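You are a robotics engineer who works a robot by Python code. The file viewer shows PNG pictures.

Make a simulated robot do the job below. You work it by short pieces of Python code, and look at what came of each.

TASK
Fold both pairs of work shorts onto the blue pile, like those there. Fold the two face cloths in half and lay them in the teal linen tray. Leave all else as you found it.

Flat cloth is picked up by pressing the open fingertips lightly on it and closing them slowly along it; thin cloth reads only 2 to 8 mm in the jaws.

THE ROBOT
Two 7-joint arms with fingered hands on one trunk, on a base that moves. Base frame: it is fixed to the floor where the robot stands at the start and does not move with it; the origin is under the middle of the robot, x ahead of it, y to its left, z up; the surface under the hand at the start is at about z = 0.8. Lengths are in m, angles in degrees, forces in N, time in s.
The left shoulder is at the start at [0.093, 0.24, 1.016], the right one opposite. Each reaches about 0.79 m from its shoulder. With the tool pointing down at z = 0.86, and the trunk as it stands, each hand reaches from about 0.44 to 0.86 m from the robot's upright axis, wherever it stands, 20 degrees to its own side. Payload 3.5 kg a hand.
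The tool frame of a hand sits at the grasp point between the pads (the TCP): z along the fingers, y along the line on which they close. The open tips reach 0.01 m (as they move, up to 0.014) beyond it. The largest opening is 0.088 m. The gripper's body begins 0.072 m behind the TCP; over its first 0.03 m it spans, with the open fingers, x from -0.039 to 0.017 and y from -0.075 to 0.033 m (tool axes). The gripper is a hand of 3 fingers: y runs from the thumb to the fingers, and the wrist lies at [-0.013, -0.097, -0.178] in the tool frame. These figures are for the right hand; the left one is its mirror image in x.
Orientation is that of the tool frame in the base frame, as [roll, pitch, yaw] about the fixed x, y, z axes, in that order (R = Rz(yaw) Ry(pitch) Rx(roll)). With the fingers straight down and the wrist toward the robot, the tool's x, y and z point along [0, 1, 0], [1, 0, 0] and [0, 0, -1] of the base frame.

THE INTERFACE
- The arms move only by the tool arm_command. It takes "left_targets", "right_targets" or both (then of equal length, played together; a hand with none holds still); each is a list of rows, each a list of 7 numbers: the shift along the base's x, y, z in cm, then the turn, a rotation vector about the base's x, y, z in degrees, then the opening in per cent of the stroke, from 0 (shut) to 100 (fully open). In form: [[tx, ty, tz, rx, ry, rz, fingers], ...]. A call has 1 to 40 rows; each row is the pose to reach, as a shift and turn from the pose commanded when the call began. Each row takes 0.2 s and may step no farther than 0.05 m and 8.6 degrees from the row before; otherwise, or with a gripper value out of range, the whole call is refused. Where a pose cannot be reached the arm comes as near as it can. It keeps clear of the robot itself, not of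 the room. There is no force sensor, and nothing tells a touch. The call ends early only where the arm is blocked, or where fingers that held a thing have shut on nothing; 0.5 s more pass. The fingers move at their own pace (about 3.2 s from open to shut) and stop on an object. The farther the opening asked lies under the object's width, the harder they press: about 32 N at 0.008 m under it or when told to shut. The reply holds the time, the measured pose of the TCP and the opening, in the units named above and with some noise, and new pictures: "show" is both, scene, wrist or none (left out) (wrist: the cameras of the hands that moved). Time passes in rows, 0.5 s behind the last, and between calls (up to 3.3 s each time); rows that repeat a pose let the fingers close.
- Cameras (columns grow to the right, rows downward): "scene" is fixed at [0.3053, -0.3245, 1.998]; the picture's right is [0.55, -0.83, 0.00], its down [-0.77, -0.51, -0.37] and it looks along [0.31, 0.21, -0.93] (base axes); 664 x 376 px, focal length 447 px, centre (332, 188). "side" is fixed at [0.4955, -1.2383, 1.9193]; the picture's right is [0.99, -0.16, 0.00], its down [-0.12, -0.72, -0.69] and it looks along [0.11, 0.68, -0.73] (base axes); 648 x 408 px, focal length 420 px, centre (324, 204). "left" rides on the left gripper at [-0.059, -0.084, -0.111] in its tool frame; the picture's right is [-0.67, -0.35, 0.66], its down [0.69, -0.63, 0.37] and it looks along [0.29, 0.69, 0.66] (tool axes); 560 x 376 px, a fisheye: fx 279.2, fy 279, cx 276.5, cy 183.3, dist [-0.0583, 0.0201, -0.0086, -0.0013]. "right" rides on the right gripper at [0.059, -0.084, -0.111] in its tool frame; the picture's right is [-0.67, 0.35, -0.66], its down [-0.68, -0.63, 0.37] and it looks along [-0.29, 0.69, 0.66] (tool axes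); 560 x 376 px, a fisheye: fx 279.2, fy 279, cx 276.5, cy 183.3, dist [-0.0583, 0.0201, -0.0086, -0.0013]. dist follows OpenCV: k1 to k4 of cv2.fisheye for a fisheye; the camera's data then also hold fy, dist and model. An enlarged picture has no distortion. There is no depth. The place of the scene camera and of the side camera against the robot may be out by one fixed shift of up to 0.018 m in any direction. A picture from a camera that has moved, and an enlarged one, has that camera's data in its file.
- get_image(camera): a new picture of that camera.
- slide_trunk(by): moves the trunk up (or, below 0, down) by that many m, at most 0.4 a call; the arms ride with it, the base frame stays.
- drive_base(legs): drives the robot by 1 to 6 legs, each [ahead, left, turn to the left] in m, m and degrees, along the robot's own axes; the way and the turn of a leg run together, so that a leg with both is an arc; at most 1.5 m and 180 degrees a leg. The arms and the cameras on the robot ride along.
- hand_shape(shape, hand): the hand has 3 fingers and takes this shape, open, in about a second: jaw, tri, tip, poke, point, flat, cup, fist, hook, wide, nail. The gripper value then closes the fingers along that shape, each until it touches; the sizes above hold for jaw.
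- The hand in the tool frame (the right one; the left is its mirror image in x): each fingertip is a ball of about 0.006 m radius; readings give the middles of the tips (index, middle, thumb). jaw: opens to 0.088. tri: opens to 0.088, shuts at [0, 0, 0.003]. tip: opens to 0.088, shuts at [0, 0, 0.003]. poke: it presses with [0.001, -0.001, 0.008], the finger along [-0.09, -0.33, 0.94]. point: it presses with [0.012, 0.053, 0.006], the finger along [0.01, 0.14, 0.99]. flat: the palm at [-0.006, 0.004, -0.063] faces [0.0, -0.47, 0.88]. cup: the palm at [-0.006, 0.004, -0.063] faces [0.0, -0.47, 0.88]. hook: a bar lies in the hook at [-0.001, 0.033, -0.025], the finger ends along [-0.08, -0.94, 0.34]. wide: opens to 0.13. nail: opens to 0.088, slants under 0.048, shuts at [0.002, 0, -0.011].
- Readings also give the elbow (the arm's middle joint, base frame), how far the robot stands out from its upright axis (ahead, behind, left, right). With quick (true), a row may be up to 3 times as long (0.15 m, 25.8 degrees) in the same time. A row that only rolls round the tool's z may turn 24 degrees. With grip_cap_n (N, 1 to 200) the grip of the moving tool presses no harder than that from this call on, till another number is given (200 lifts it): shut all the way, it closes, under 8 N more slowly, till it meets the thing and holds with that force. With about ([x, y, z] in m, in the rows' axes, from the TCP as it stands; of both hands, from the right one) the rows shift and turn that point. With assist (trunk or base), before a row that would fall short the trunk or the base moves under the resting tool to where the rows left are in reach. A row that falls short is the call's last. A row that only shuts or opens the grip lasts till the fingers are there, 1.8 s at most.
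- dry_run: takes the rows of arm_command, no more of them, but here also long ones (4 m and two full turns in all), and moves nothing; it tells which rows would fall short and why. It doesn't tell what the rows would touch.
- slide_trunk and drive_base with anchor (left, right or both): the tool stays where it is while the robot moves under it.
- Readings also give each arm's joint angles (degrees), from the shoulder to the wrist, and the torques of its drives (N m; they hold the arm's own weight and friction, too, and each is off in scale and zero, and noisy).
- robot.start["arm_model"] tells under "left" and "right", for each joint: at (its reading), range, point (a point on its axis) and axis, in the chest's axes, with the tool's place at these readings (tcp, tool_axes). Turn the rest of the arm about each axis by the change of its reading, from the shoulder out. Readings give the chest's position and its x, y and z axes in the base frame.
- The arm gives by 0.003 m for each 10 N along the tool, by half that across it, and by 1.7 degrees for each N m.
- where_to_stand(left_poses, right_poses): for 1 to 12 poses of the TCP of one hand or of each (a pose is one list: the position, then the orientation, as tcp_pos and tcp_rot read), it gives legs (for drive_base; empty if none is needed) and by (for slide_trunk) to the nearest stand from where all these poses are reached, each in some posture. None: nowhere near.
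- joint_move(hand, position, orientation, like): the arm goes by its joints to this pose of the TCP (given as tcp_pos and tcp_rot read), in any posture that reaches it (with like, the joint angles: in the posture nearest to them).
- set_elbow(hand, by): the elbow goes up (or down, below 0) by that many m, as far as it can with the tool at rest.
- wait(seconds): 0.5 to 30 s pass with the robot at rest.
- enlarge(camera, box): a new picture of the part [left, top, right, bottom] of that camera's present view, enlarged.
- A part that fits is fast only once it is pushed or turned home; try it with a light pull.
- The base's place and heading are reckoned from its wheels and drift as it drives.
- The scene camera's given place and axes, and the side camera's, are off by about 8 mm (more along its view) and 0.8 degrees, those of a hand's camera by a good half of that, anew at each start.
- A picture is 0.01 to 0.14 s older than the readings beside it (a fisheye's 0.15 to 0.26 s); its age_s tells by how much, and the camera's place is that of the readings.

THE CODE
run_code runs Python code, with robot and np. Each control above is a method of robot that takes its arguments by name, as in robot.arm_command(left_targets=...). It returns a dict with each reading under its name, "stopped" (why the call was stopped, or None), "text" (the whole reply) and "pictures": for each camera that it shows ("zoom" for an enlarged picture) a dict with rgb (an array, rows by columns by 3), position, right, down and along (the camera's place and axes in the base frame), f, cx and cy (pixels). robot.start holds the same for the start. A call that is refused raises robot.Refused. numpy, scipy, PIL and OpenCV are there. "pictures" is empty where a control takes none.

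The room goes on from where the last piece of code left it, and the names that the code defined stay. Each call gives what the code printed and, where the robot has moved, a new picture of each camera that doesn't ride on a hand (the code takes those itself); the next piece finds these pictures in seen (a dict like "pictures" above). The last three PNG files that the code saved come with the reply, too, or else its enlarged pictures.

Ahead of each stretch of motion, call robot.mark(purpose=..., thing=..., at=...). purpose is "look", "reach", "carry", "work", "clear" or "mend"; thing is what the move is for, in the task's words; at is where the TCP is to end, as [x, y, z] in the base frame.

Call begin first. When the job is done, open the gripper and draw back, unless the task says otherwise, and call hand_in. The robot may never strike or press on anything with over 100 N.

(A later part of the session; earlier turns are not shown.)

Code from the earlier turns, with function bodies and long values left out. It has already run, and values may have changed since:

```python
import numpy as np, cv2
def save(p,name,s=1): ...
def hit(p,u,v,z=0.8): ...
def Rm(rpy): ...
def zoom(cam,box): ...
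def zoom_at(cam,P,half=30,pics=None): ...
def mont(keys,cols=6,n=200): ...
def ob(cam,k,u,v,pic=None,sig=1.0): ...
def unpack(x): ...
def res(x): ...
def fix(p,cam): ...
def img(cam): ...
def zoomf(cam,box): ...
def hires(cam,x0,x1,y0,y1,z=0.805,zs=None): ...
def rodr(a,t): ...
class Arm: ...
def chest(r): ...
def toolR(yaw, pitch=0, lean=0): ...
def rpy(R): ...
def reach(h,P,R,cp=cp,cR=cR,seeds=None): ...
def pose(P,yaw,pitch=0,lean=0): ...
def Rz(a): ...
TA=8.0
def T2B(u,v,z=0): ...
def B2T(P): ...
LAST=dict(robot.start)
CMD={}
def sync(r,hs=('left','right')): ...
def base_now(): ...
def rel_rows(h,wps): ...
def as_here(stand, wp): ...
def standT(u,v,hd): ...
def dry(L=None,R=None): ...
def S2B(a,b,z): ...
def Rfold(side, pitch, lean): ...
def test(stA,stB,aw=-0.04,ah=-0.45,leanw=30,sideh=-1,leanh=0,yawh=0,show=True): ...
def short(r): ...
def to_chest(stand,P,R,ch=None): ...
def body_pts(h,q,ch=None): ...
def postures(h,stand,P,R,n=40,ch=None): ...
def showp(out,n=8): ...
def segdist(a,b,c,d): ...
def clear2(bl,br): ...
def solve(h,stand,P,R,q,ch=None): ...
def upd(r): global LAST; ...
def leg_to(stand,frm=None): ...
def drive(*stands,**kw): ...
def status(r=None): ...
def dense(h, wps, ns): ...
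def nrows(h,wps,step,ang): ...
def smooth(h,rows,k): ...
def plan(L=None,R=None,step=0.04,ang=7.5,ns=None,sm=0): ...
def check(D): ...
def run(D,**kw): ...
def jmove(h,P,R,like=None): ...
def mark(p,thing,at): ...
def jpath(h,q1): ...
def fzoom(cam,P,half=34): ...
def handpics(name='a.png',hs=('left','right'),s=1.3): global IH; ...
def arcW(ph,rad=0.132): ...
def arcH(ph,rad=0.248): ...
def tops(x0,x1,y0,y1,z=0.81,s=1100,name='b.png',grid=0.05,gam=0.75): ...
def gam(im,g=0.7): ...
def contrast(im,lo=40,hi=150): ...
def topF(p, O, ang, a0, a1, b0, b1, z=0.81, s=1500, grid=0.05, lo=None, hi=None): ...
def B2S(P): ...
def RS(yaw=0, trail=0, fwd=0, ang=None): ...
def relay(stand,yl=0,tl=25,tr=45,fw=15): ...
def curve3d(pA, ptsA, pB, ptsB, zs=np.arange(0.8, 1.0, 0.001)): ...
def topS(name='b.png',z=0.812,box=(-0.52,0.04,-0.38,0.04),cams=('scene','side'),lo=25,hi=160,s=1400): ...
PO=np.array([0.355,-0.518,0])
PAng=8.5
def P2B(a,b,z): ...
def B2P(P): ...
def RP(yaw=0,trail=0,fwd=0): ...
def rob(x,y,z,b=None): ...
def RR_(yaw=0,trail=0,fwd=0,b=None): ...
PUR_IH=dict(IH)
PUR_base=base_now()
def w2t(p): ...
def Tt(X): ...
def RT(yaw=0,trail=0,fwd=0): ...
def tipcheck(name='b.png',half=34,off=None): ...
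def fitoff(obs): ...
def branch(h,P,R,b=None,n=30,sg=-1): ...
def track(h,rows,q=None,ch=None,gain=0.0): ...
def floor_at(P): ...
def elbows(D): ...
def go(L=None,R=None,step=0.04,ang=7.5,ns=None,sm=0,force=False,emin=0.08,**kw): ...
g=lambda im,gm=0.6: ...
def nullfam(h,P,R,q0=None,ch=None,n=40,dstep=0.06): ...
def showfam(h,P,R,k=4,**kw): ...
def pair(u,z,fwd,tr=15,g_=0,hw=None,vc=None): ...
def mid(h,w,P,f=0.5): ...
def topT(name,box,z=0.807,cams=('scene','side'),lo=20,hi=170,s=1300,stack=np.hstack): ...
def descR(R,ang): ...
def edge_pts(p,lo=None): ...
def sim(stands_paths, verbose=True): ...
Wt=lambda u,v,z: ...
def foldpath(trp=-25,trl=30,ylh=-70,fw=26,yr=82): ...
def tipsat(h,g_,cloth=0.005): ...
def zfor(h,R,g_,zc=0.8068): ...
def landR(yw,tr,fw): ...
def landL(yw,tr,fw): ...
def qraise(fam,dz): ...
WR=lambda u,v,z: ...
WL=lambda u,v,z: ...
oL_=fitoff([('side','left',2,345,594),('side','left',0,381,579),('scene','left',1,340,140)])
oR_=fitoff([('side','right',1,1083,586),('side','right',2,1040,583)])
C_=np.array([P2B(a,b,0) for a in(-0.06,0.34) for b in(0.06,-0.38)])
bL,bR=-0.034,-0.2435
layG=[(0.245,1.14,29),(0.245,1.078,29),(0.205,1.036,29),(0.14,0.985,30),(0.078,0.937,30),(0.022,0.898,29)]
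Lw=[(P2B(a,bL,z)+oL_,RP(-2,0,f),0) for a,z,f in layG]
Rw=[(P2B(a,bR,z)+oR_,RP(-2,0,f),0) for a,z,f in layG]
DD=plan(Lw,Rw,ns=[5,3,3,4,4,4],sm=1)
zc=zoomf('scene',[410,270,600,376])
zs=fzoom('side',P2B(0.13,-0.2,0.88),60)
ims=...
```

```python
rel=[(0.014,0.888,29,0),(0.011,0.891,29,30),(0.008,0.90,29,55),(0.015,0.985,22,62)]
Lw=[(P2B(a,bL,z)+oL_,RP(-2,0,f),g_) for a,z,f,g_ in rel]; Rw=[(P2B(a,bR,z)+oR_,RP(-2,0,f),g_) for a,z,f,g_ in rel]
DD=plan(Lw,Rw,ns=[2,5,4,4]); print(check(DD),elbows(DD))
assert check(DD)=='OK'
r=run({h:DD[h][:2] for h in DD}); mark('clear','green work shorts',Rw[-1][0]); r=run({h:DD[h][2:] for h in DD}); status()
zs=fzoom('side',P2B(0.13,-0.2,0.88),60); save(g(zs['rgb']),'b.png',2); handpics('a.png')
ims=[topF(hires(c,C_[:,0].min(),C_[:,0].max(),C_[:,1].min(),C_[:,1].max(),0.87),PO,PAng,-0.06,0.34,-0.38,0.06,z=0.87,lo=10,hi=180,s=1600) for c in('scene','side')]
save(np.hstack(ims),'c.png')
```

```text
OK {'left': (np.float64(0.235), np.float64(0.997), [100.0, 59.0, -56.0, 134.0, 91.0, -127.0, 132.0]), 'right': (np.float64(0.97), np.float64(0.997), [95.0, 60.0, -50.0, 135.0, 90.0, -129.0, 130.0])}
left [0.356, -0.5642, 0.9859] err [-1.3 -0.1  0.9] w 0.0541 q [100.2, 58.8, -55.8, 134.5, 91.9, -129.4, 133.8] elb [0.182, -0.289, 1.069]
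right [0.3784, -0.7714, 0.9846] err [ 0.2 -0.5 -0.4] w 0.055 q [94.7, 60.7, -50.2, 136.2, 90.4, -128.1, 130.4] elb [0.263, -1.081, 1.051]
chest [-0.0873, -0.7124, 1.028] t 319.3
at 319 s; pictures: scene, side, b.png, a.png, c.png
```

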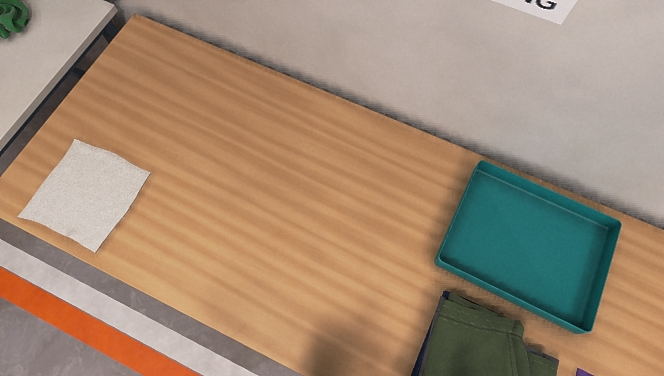

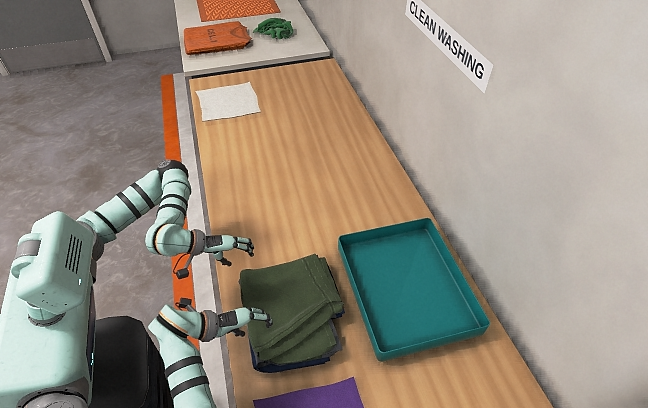

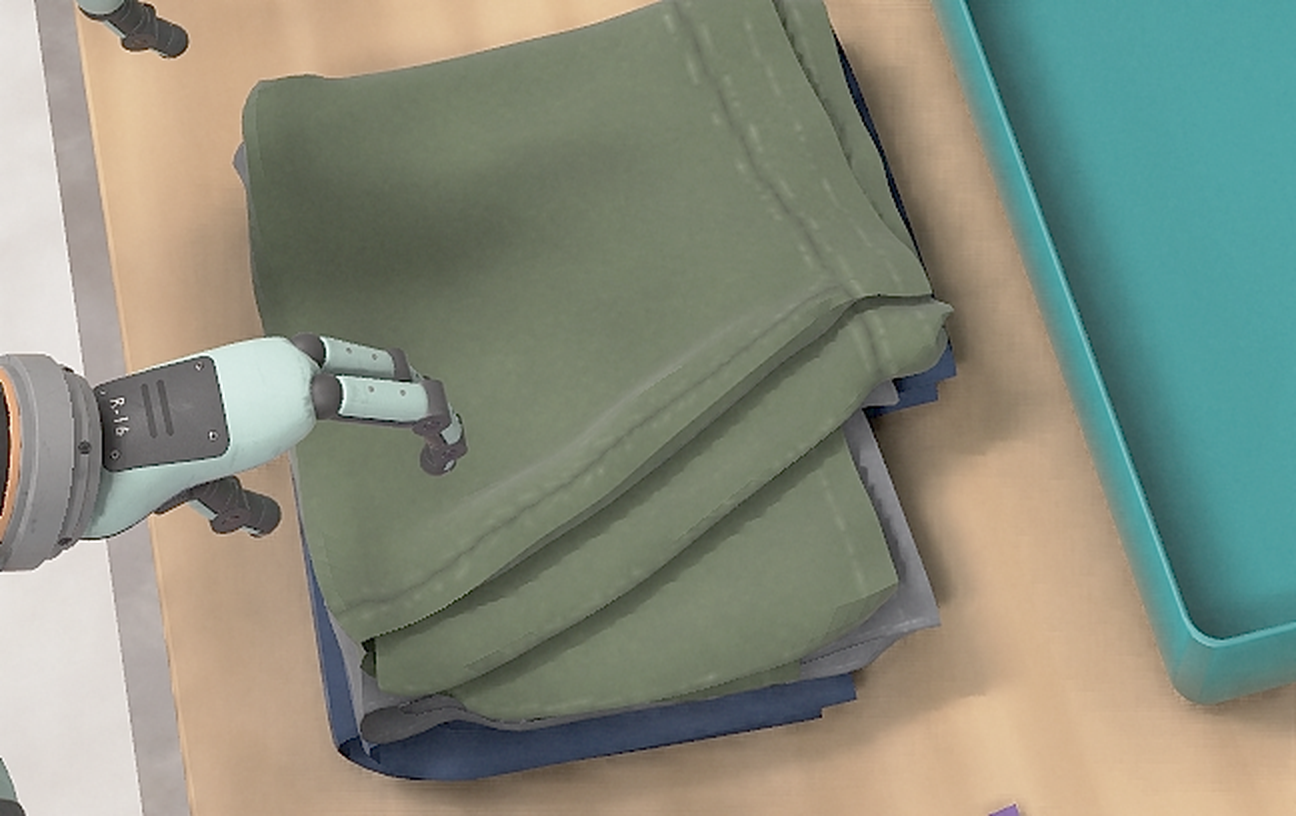

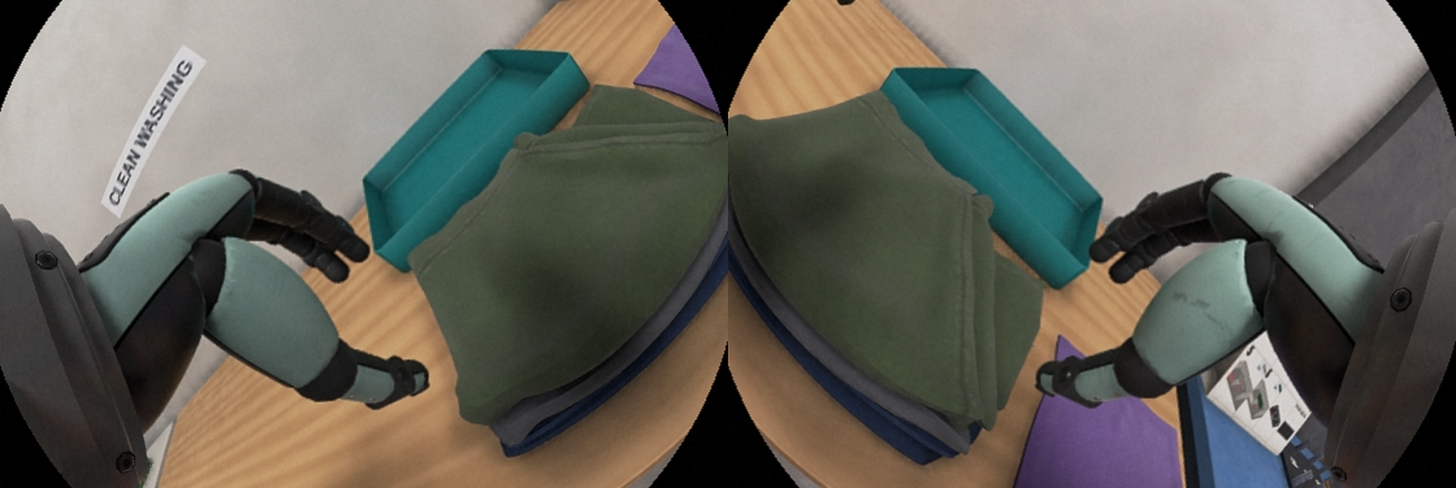

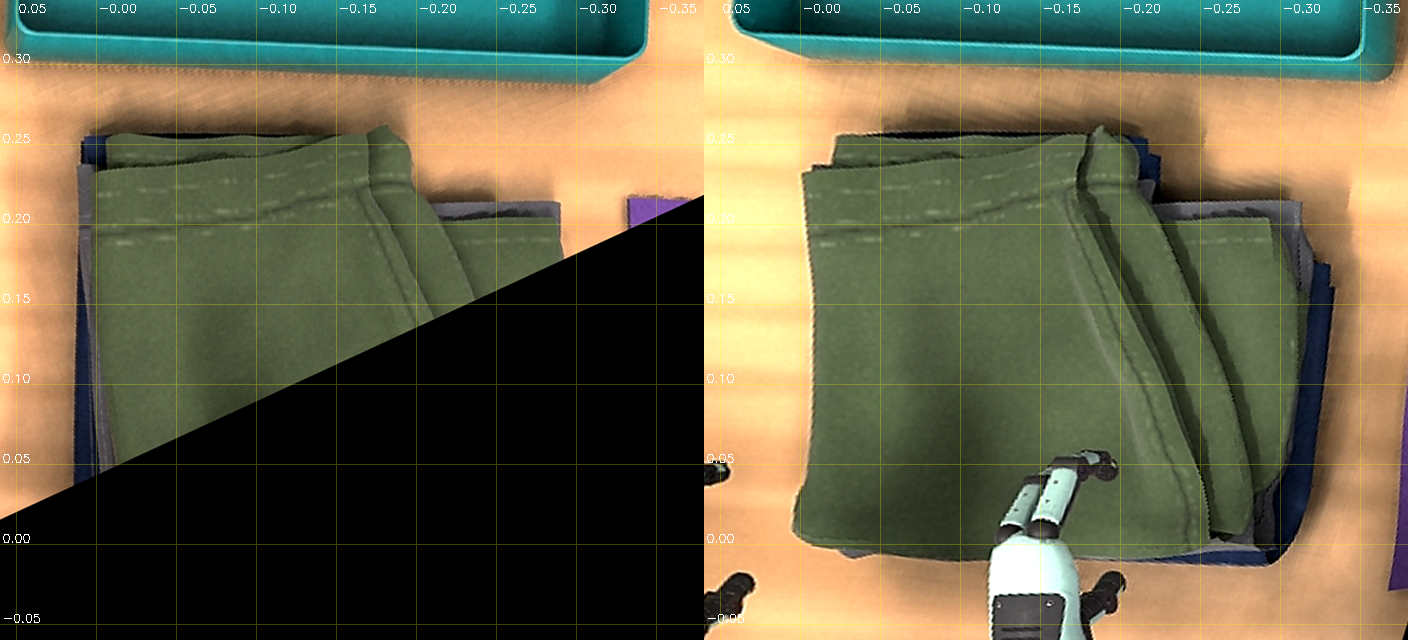

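```python
def camtrue(p,o): q=dict(p); q['position']=np.array(p['position'])-o; return q
def hdg(p,o,dth):
    # told -> true for a hand camera: shift o at the hand, and turn dth about it
    q=dict(p); Q=Rz(dth); c=np.array(p['position']); q['position']=c-o
    for k in('right','down','along'): q[k]=Q@np.array(p[k])
    return q
zr=zoom('right',[190,230,400,376]); zl=zoom('left',[470,0,560,110])
save(contrast(zr['rgb'],5,200),'a.png',1.6)
zs=zoomf('side',[235,340,385,408]); save(zs['rgb'],'b.png',1.6)
box=(0.17,0.60,-1.28,-0.83)
IRt=hdg(IH['right'],oR_,2.3)
save(np.hstack([topF(zs,[0,0],TA,*box,z=0.804,s=1400),topF(IRt,[0,0],TA,*box,z=0.804,s=1400)]),'c.png')
```

```text
at 319 s; pictures: a.png, b.png, c.png
```

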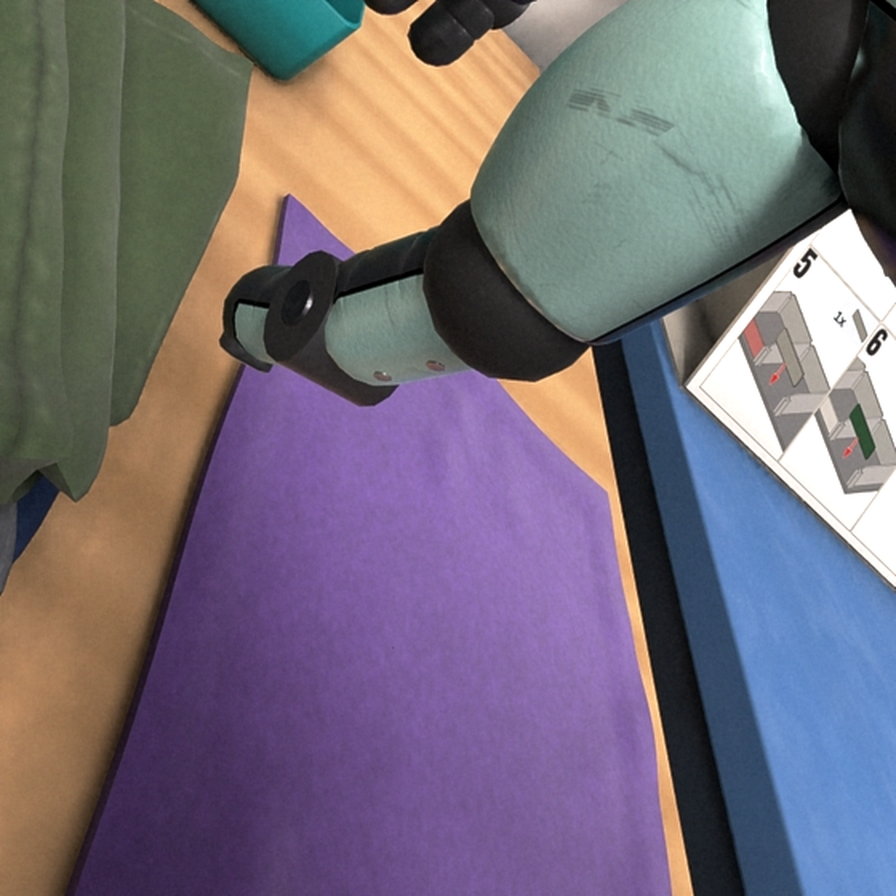

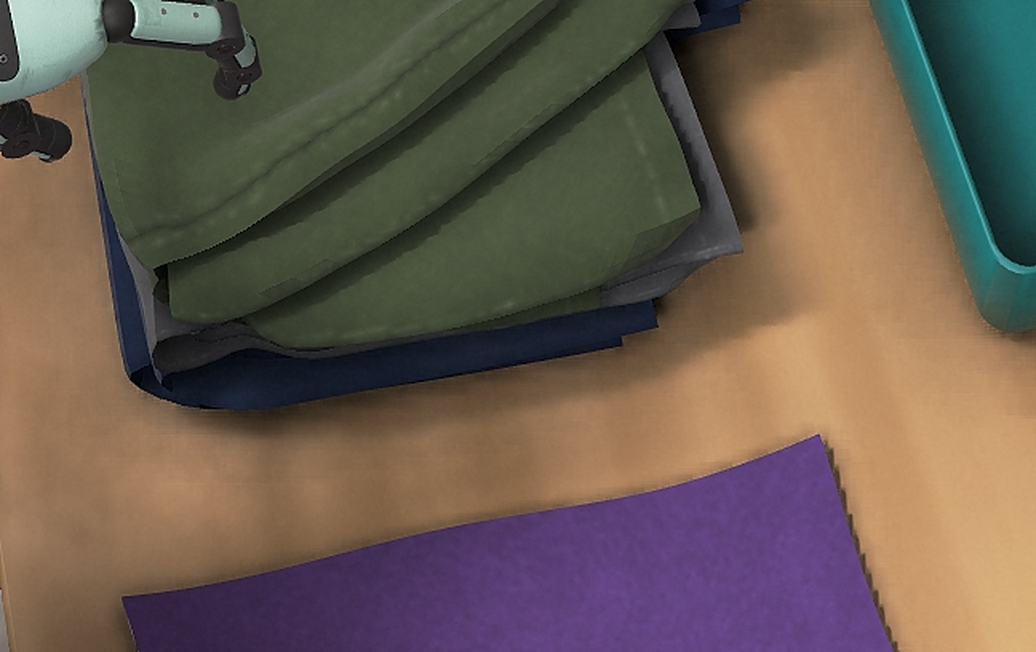

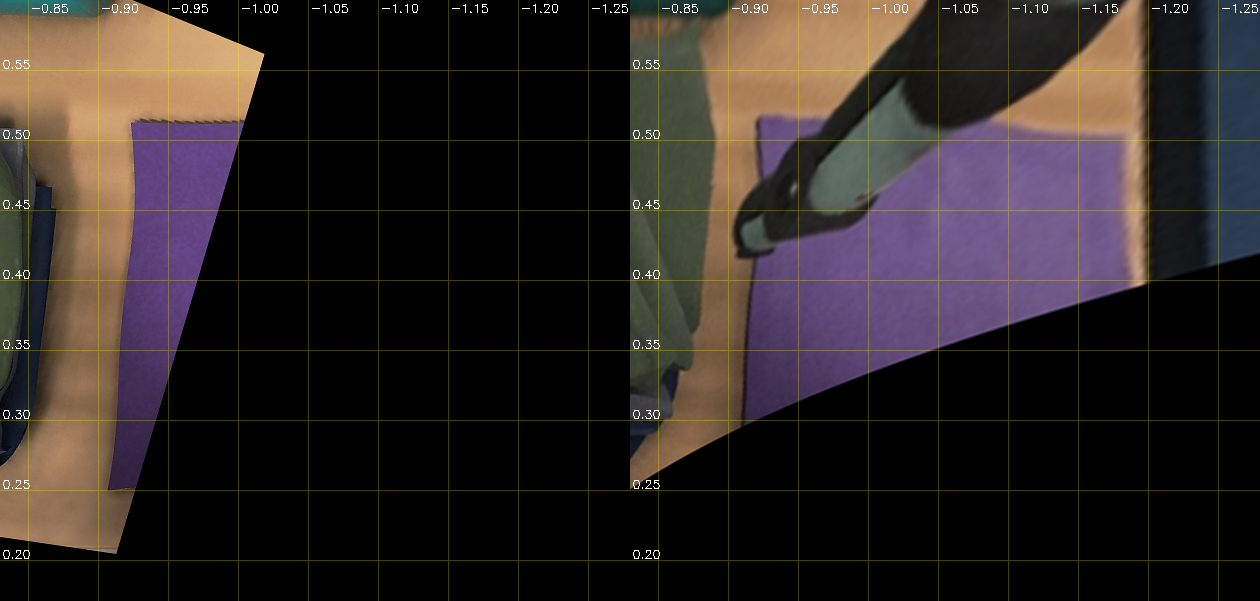

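```python
print(PUR_base, type(PUR_IH), PUR_IH.keys() if isinstance(PUR_IH,dict) else '')
ims=[PUR_IH[h]['rgb'] for h in PUR_IH] if 'left' in PUR_IH or 'right' in PUR_IH and isinstance(PUR_IH['right'],dict) else [PUR_IH['rgb']]
save(np.hstack(ims),'a.png',1.3)
zr=zoom('right',[330,200,560,376]); save(g(zr['rgb']),'b.png',1.5)
zl=zoom('left',[430,0,560,376]); save(g(zl['rgb']),'c.png',1.2)
print(LAST['stands out'])
```

```text
[-0.1396 -0.7234  8.1   ] <class 'dict'> dict_keys(['left', 'right'])
[0.57, 0.24, 0.46, 0.47]
at 319 s; pictures: a.png, b.png, c.png
```

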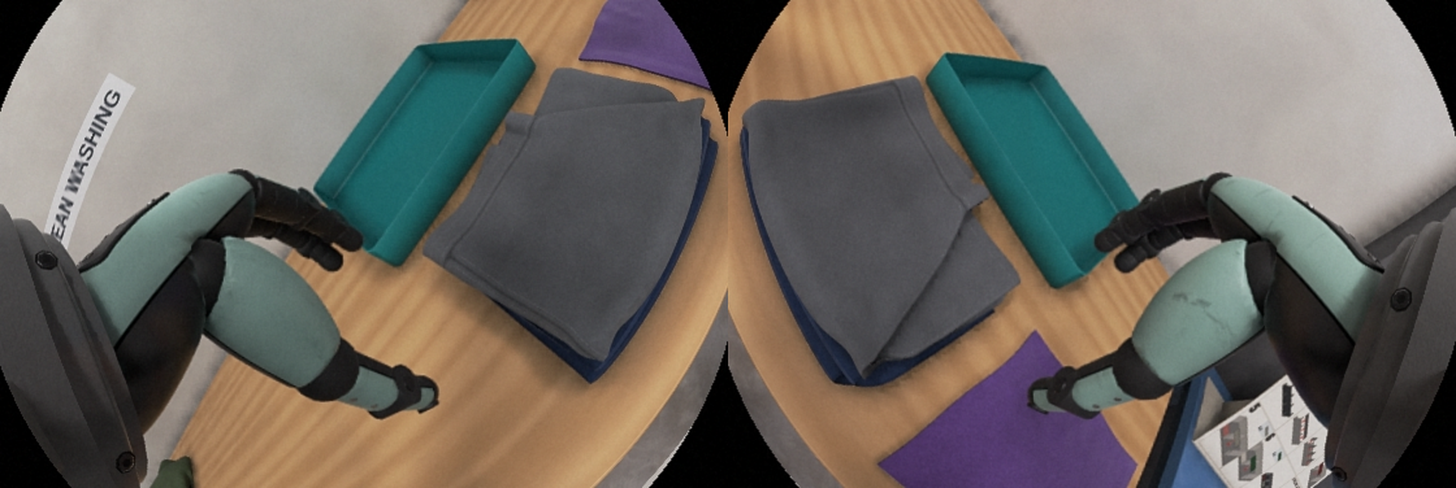

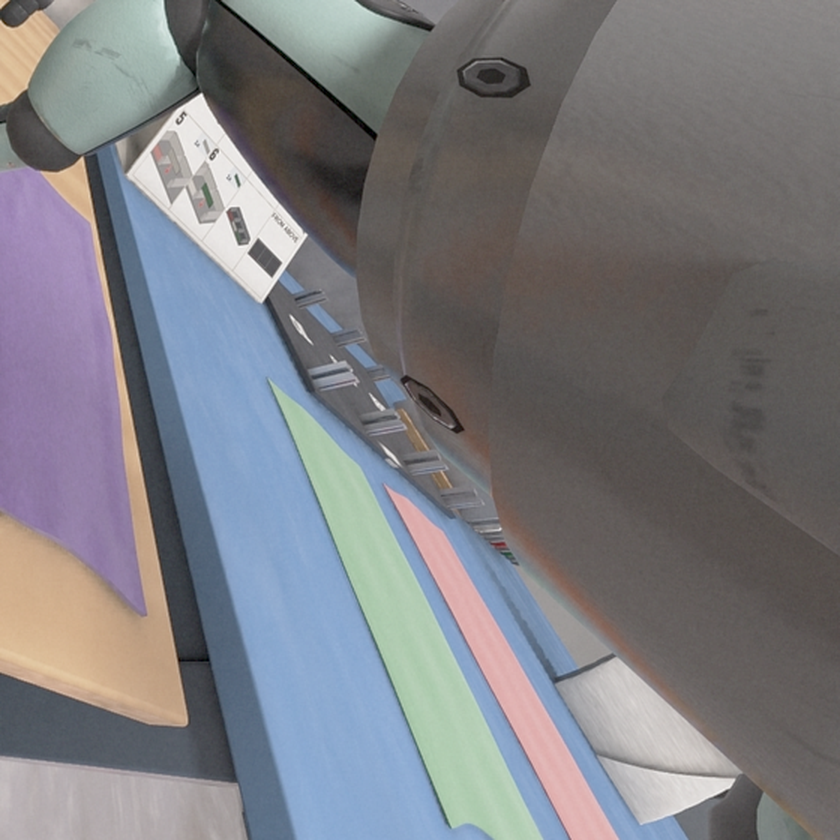

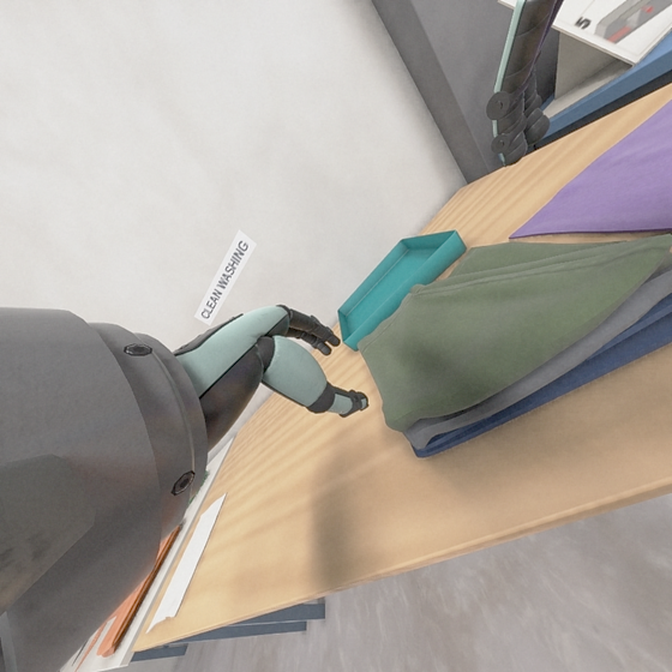

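```python
Z1=zoom('right',[150,350,520,376]); Z2=zoom('left',[535,0,560,376]); Z3=zoom('right',[300,340,460,376])
save(g(Z1['rgb']),'a.png',1.6); save(g(Z2['rgb']),'b.png',1.6)
box=(-0.5,0.7,-1.9,-0.8)
save(np.hstack([topF(hdg(Z1,oR_,2.3),[0,0],TA,*box,z=0.8,s=600,grid=0.1),topF(hdg(Z2,oL_,2.3),[0,0],TA,*box,z=0.8,s=600,grid=0.1)]),'c.png')
print(Z1['f'],Z2['f'])
```

```text
201.7 130.6
at 319 s; pictures: a.png, b.png, c.png
```

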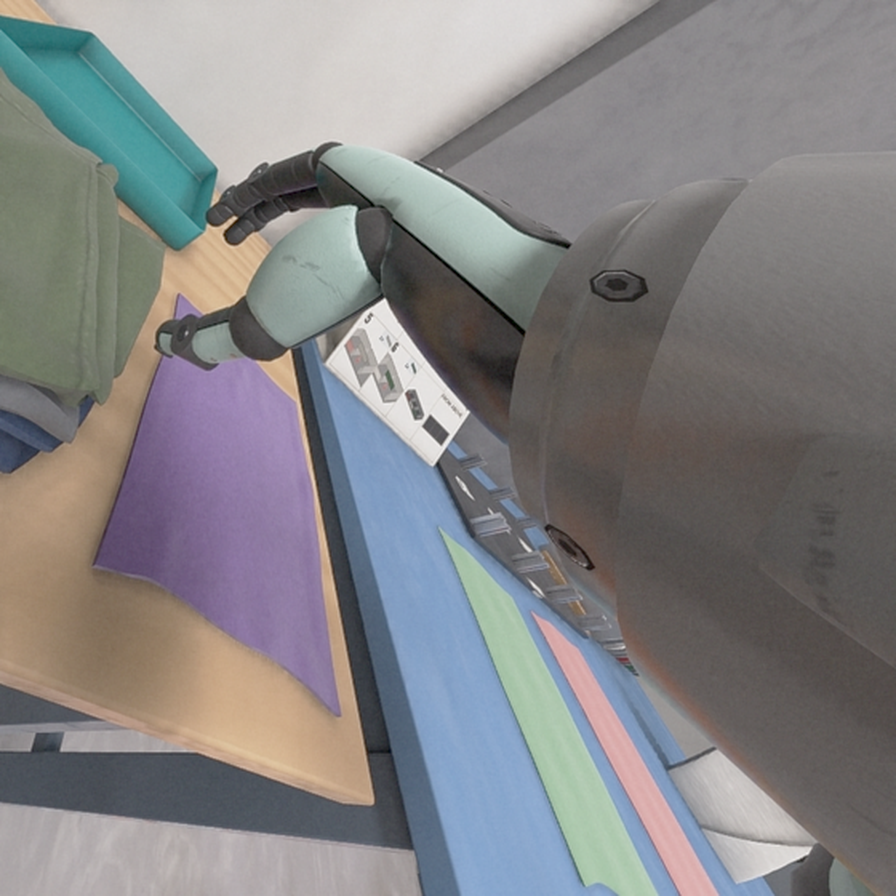

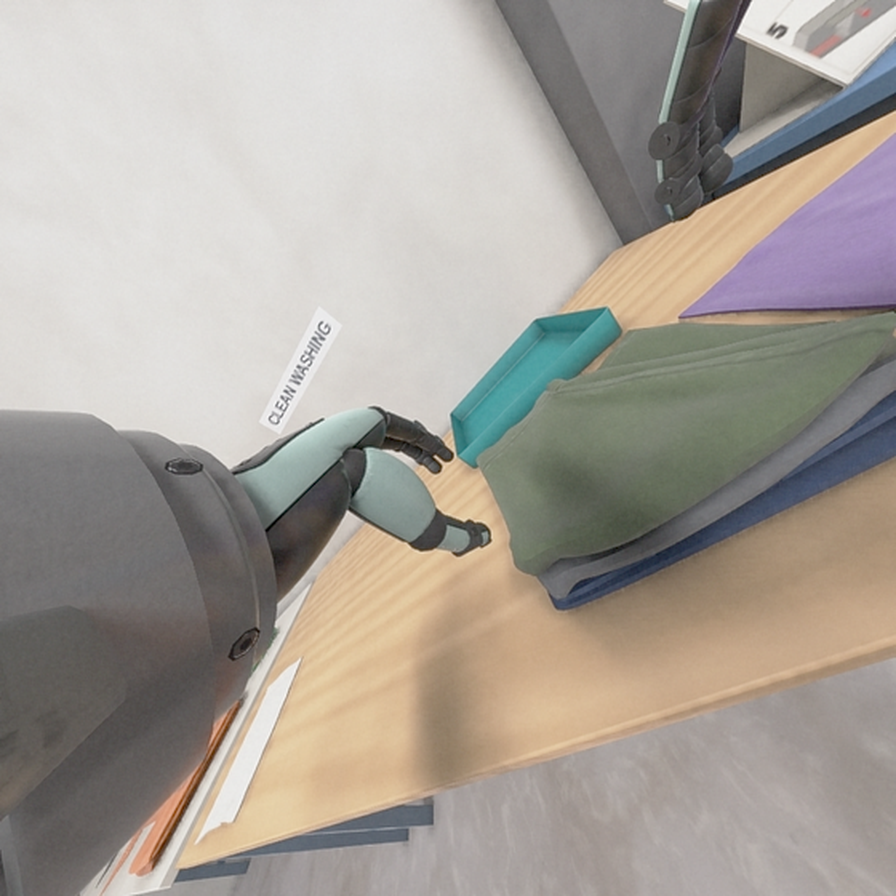

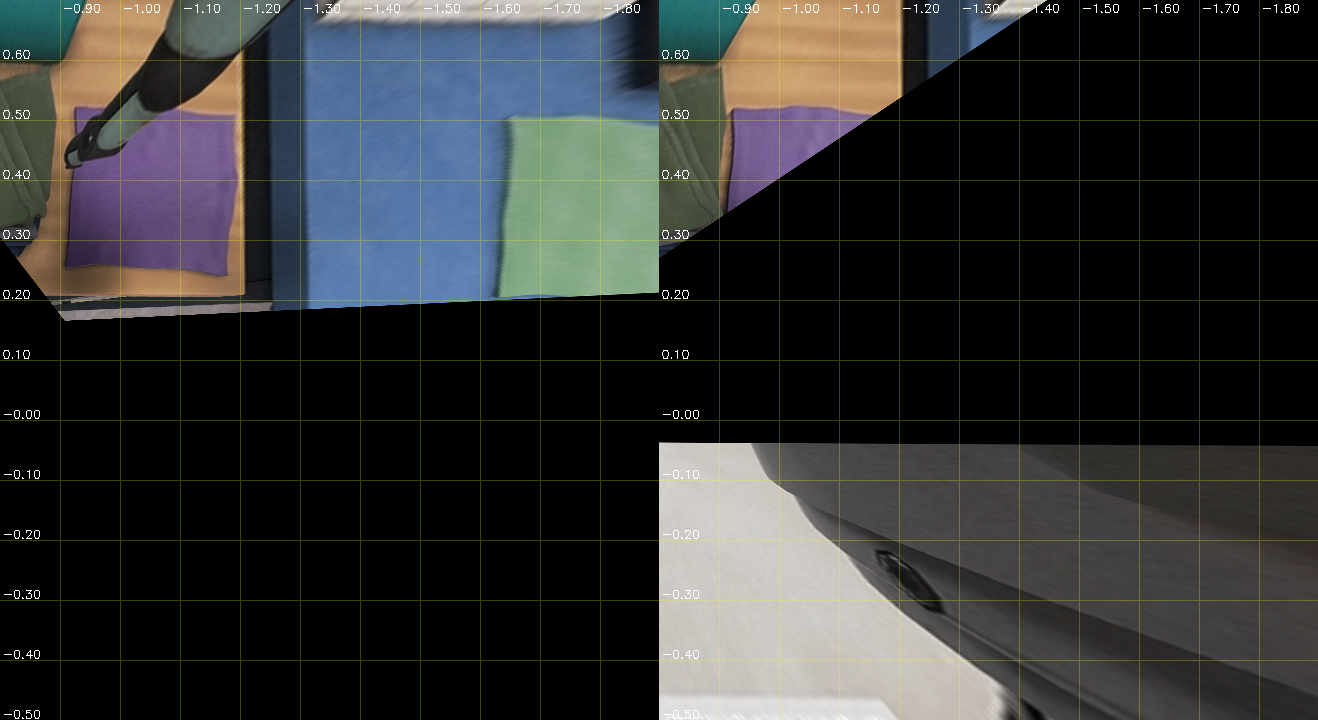

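```python
def camat(h,P,R,ref=None):
    ref=ref or IH[h]; P0=np.array(LAST[h+'_tcp_pos']); R0=Rm(LAST[h+'_tcp_rot']); Q=R@R0.T; q=dict(ref)
    q['position']=np.array(P)+Q@(np.array(ref['position'])-P0)
    for k in('right','down','along'): q[k]=Q@np.array(ref[k])
    return q
cA=hdg(camat('left',[0.2964,0.2313,0.8739],RS(-70,-25,0)),np.array([0.01,-0.009,0]),2)
for nm,(u,v),z in(('post foot',(509,58),0),('table right front corner',(470,31),0.8),('orange line',(555,95),0),('blue front',(468,14),0.83)):
    print(nm,B2T(hit(cA,u/1.3,v/1.3,z)).round(2))
for box in ([100,374,560,376],[330,374,560,376]):
    try:
        Z=zoom('right',box); print(Z['f']); ims.append(g(Z['rgb']))
    except Exception as e: print(e)
save(np.hstack(ims[-2:]),'a.png',1.3)
```

```text
post foot [ 0.02 -4.02  0.  ]
table right front corner [ 0.23 -1.18  0.8 ]
orange line [-0.05 -2.22  0.  ]
blue front [ 0.18 -1.72  0.83]
177.5
294.2
at 319 s; pictures: a.png
```

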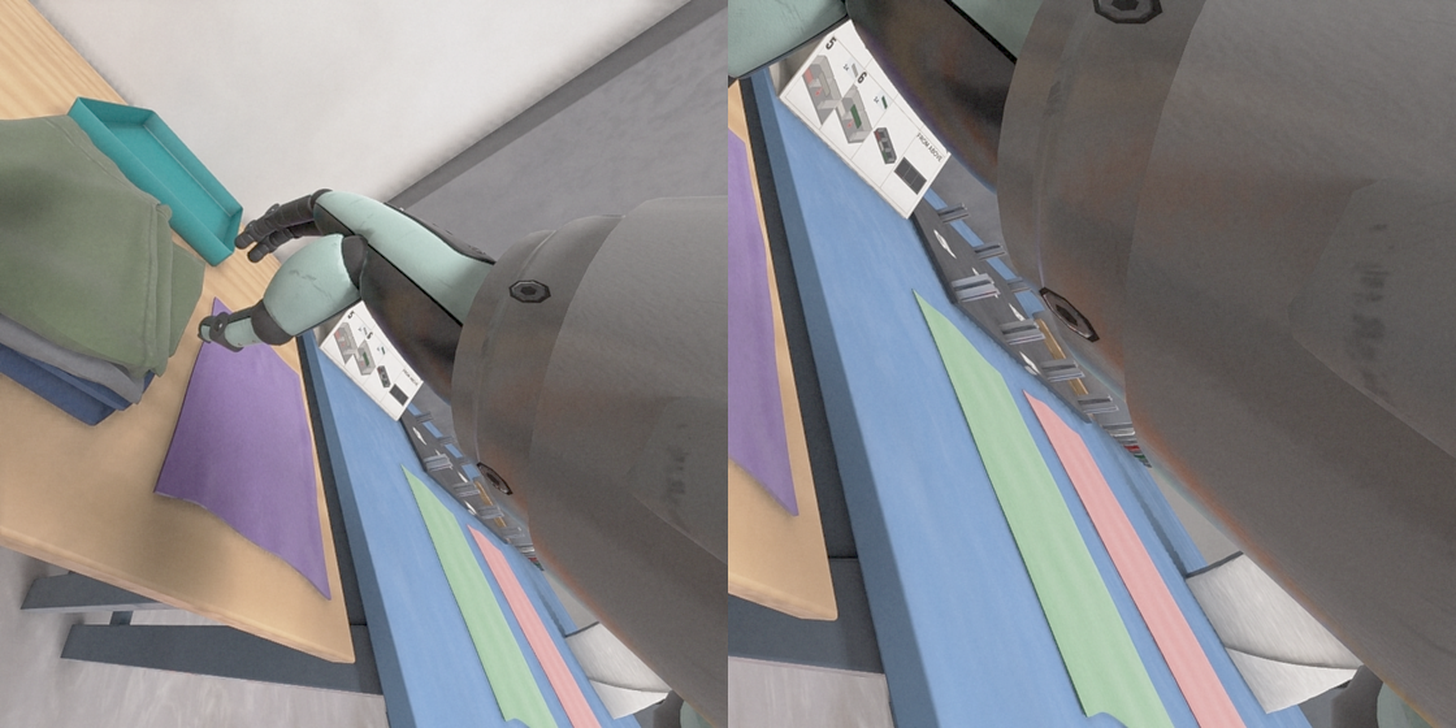

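```python
zA=zoomf('scene',[425,145,635,345]); zB=zoomf('side',[325,205,505,370])
save(zA['rgb'],'a.png',1.8); save(zB['rgb'],'b.png',1.8)
topT('c.png',(0.55,0.98,-0.97,-0.46),z=0.85,s=1300,lo=0,hi=220)
```

```text
at 319 s; pictures: a.png, b.png, c.png
```

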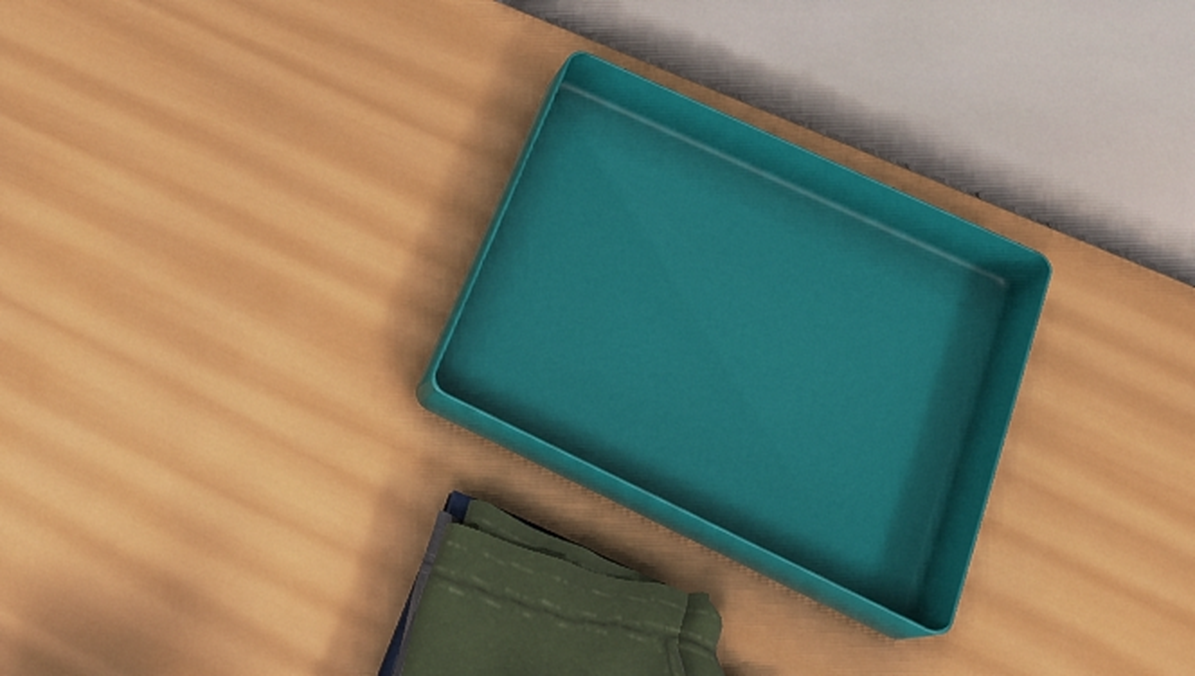

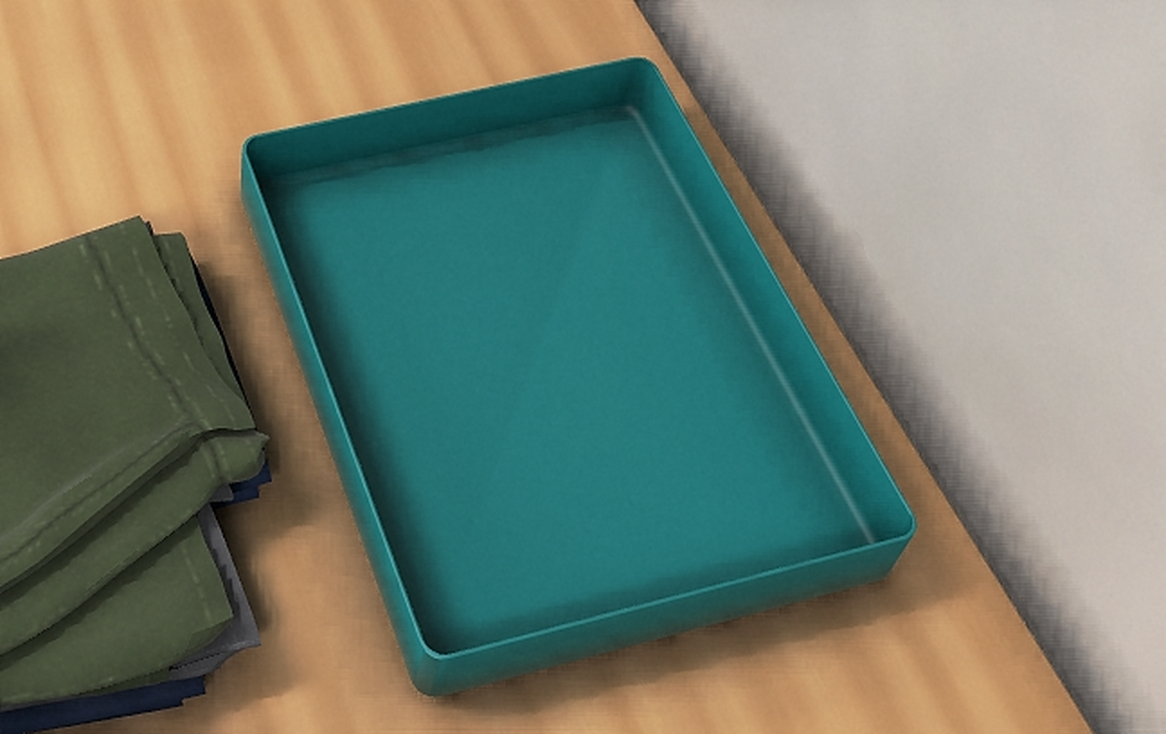

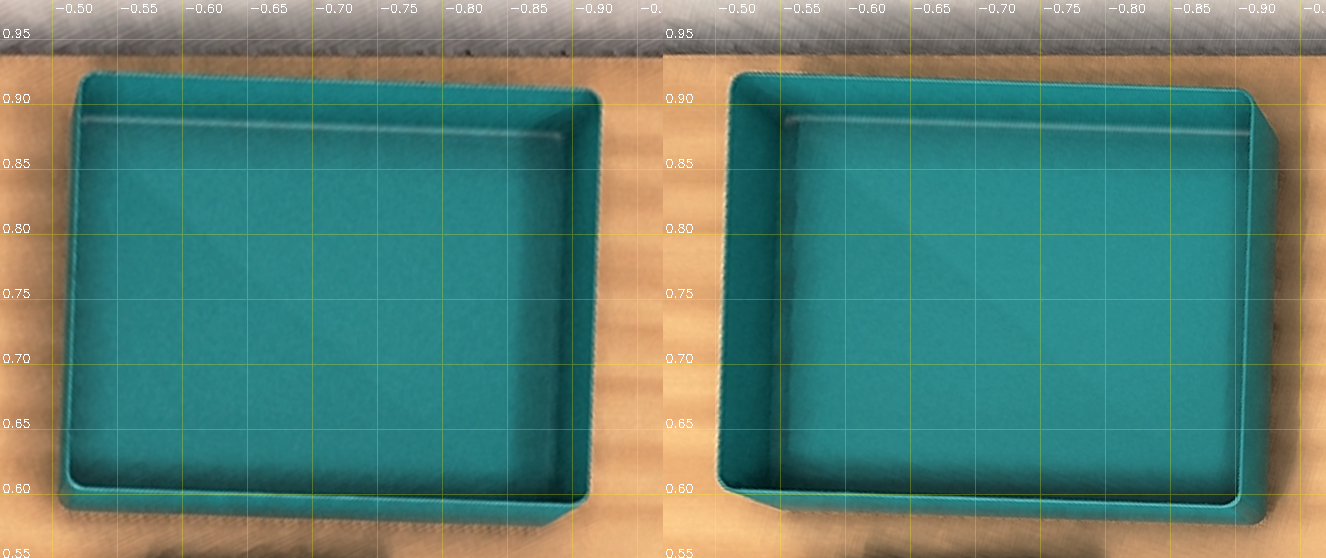

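```python
YO=T2B(0.757,-0.711); YA=TA-1.9
Y2B=lambda a,b,z: YO+Rz(YA)@np.array([a,b,z]); B2Y=lambda P: Rz(-YA)@(np.array(P)-YO)
RY=lambda yaw=0,trail=0,fwd=0: RS(yaw,trail,fwd,ang=YA)
# rigid odometry model: true = Rz(DTH)(told-C0)+C0-O0
ODO=dict(C=(CMD['left'][0]+CMD['right'][0])/2*[1,1,0],O=(oL_+oR_)/2,th=2.4)
def t2w(P): return Rz(ODO['th'])@(np.array(P)-ODO['C'])+ODO['C']-ODO['O']
def w2told(P): return Rz(-ODO['th'])@(np.array(P)+ODO['O']-ODO['C'])+ODO['C']
def WP(P,R,g_): return (w2told(P),Rz(-ODO['th'])@R,g_)
def standW(u,v,hd): p=w2told(T2B(u,v)); return np.array([p[0],p[1],hd+TA-ODO['th']])
def camW(p):
    q=dict(p); q['position']=t2w(p['position'])
    for k in('right','down','along'): q[k]=Rz(ODO['th'])@np.array(p[k])
    return q
b=base_now(); print('true base',B2T(t2w([b[0],b[1],0])),b[2]+ODO['th']-TA)
stU=standW(-0.245,-0.94,-11); stY=standW(-0.04,-0.711,-1.9)
PL,PR_=T2B(0.380,-0.948),T2B(0.370,-1.157); RU=RT(-2.8,0,0)
Lw=[WP(PL+[0,0,0.90],RU,64),WP(PL+[0,0,0.81],RU,64),WP(PL+[0,0,1.0],RT(-2.8,0,15),0)]; Rw=[WP(PR_+[0,0,0.90],RU,64),WP(PR_+[0,0,0.81],RU,64),WP(PR_+[0,0,1.0],RT(-2.8,0,15),0)]
layF=[(0.03,1.0,35),(0.105,0.95,45),(0.065,0.885,36),(0.022,0.835,25)]
L2=[WP(Y2B(a,0.105,z),RY(0,0,f),0) for a,z,f in layF]; R2=[WP(Y2B(a,-0.105,z),RY(0,0,f),0) for a,z,f in layF]
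sim([(stU,Lw,Rw),(stY,L2,R2)])
print(short(dry([as_here(stU,w) for w in Lw]+[as_here(stY,w) for w in L2],[as_here(stU,w) for w in Rw]+[as_here(stY,w) for w in R2])))
```

```text
true base [-0.226  -0.7019  0.    ] 0.9000000000000004
  l [91, 50, -54, 102, 90, -115, 111] ez 1.01 err 0.000 | r [88, 45, -47, 93, 84, -104, 83] ez 0.99 err 0.000 | clr 0.21
  l [81, 47, -57, 102, 75, -106, 109] ez 0.96 err 0.000 | r [78, 42, -50, 93, 71, -94, 80] ez 0.94 err 0.000 | clr 0.21
  l [99, 53, -52, 108, 89, -123, 117] ez 1.06 err 0.000 | r [92, 49, -42, 101, 80, -105, 86] ez 1.02 err 0.000 | clr 0.21
  --
  l [98, 40, -54, 63, 43, -60, 71] ez 1.03 err 0.000 | r [99, 31, -50, 57, 37, -64, 72] ez 1.02 err 0.000 | clr 0.21
  l [103, 19, -61, 14, 17, -20, 71] ez 1.02 err 0.000 | r [105, 13, -62, 12, 12, -24, 79] ez 1.02 err 0.011 | clr 0.21
  l [92, 31, -58, 45, 25, -41, 74] ez 0.98 err 0.000 | r [96, 21, -57, 36, 22, -42, 76] ez 0.98 err 0.000 | clr 0.21
  l [87, 34, -57, 56, 38, -53, 72] ez 0.96 err 0.000 | r [90, 25, -55, 50, 35, -56, 73] ez 0.96 err 0.000 | clr 0.21
  --
R:row 5 [the arm is stretched; short by 0.013 m and 1.0 degrees]
at 319 s; pictures: scene, side
```

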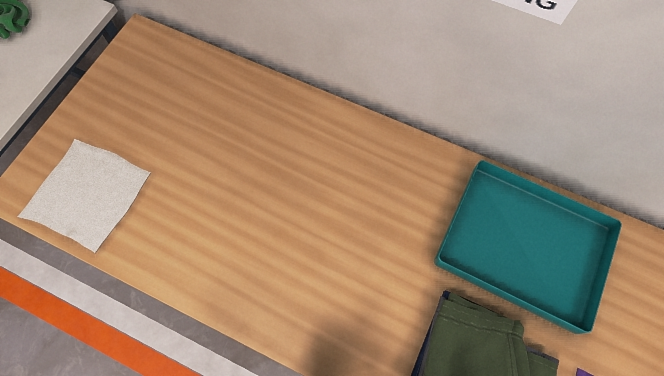

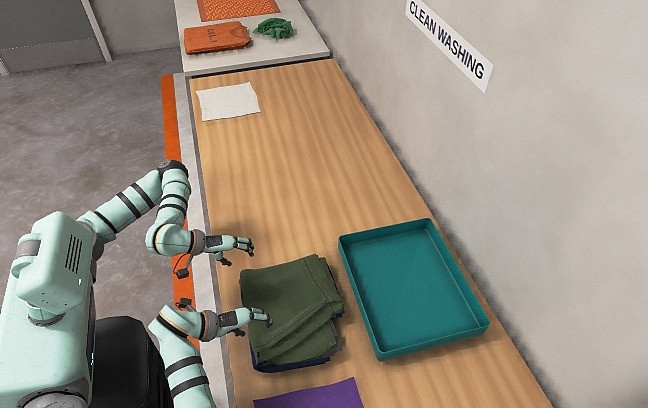

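```python
mark('reach','purple face cloth',w2told(PR_+[0,0,0.81]))
drive(stU); handpics('a.png'); IH0=dict(IH); Zr0=zoom('right',[20,200,330,376]); Zl0=zoom('left',[230,200,540,376])
Lw=[WP(PL+[-0.02,0,0.95],RT(-4,0,6),66),WP(PL+[0,0,0.885],RU,66)]; Rw=[WP(PR_+[-0.02,0,0.95],RT(-4,0,6),66),WP(PR_+[0,0,0.885],RU,66)]
print([B2T(t2w(CMD[h][0])).round(3) for h in CMD])
r=go(Lw,Rw,sm=1); status()
handpics('a.png')
Zr=zoom('right',[0,100,330,376]); Zl=zoom('left',[230,100,560,376])
box=(0.19,0.56,-1.24,-0.86)
save(np.vstack([np.hstack([topF(camW(p),[0,0],TA,*box,z=0.804,s=1500) for p in pp]) for pp in((Zl0,Zr0),(Zl,Zr))]),'b.png')
save(np.hstack([Zl['rgb'],Zr['rgb']]),'c.png',1.2)
```

```text
base [-0.145, -0.9579, -5.6] t 321.5
[array([ 0.284, -0.949,  0.986]), array([ 0.242, -1.153,  0.984])]
left [0.4766, -0.9039, 0.884] err [ 0.8  1.2 -1. ] w 0.0582 q [90.1, 50.6, -55.5, 103.5, 88.1, -114.0, 112.2] elb [0.28, -0.631, 1.008]
right [0.4867, -1.1128, 0.885] err [0.5 1.3 0. ] w 0.0598 q [86.6, 44.6, -47.7, 94.0, 82.5, -102.7, 83.1] elb [0.215, -1.345, 0.983]
chest [-0.0831, -0.9654, 1.0279] t 323.6
at 324 s; pictures: scene, side, a.png, b.png, c.png
```

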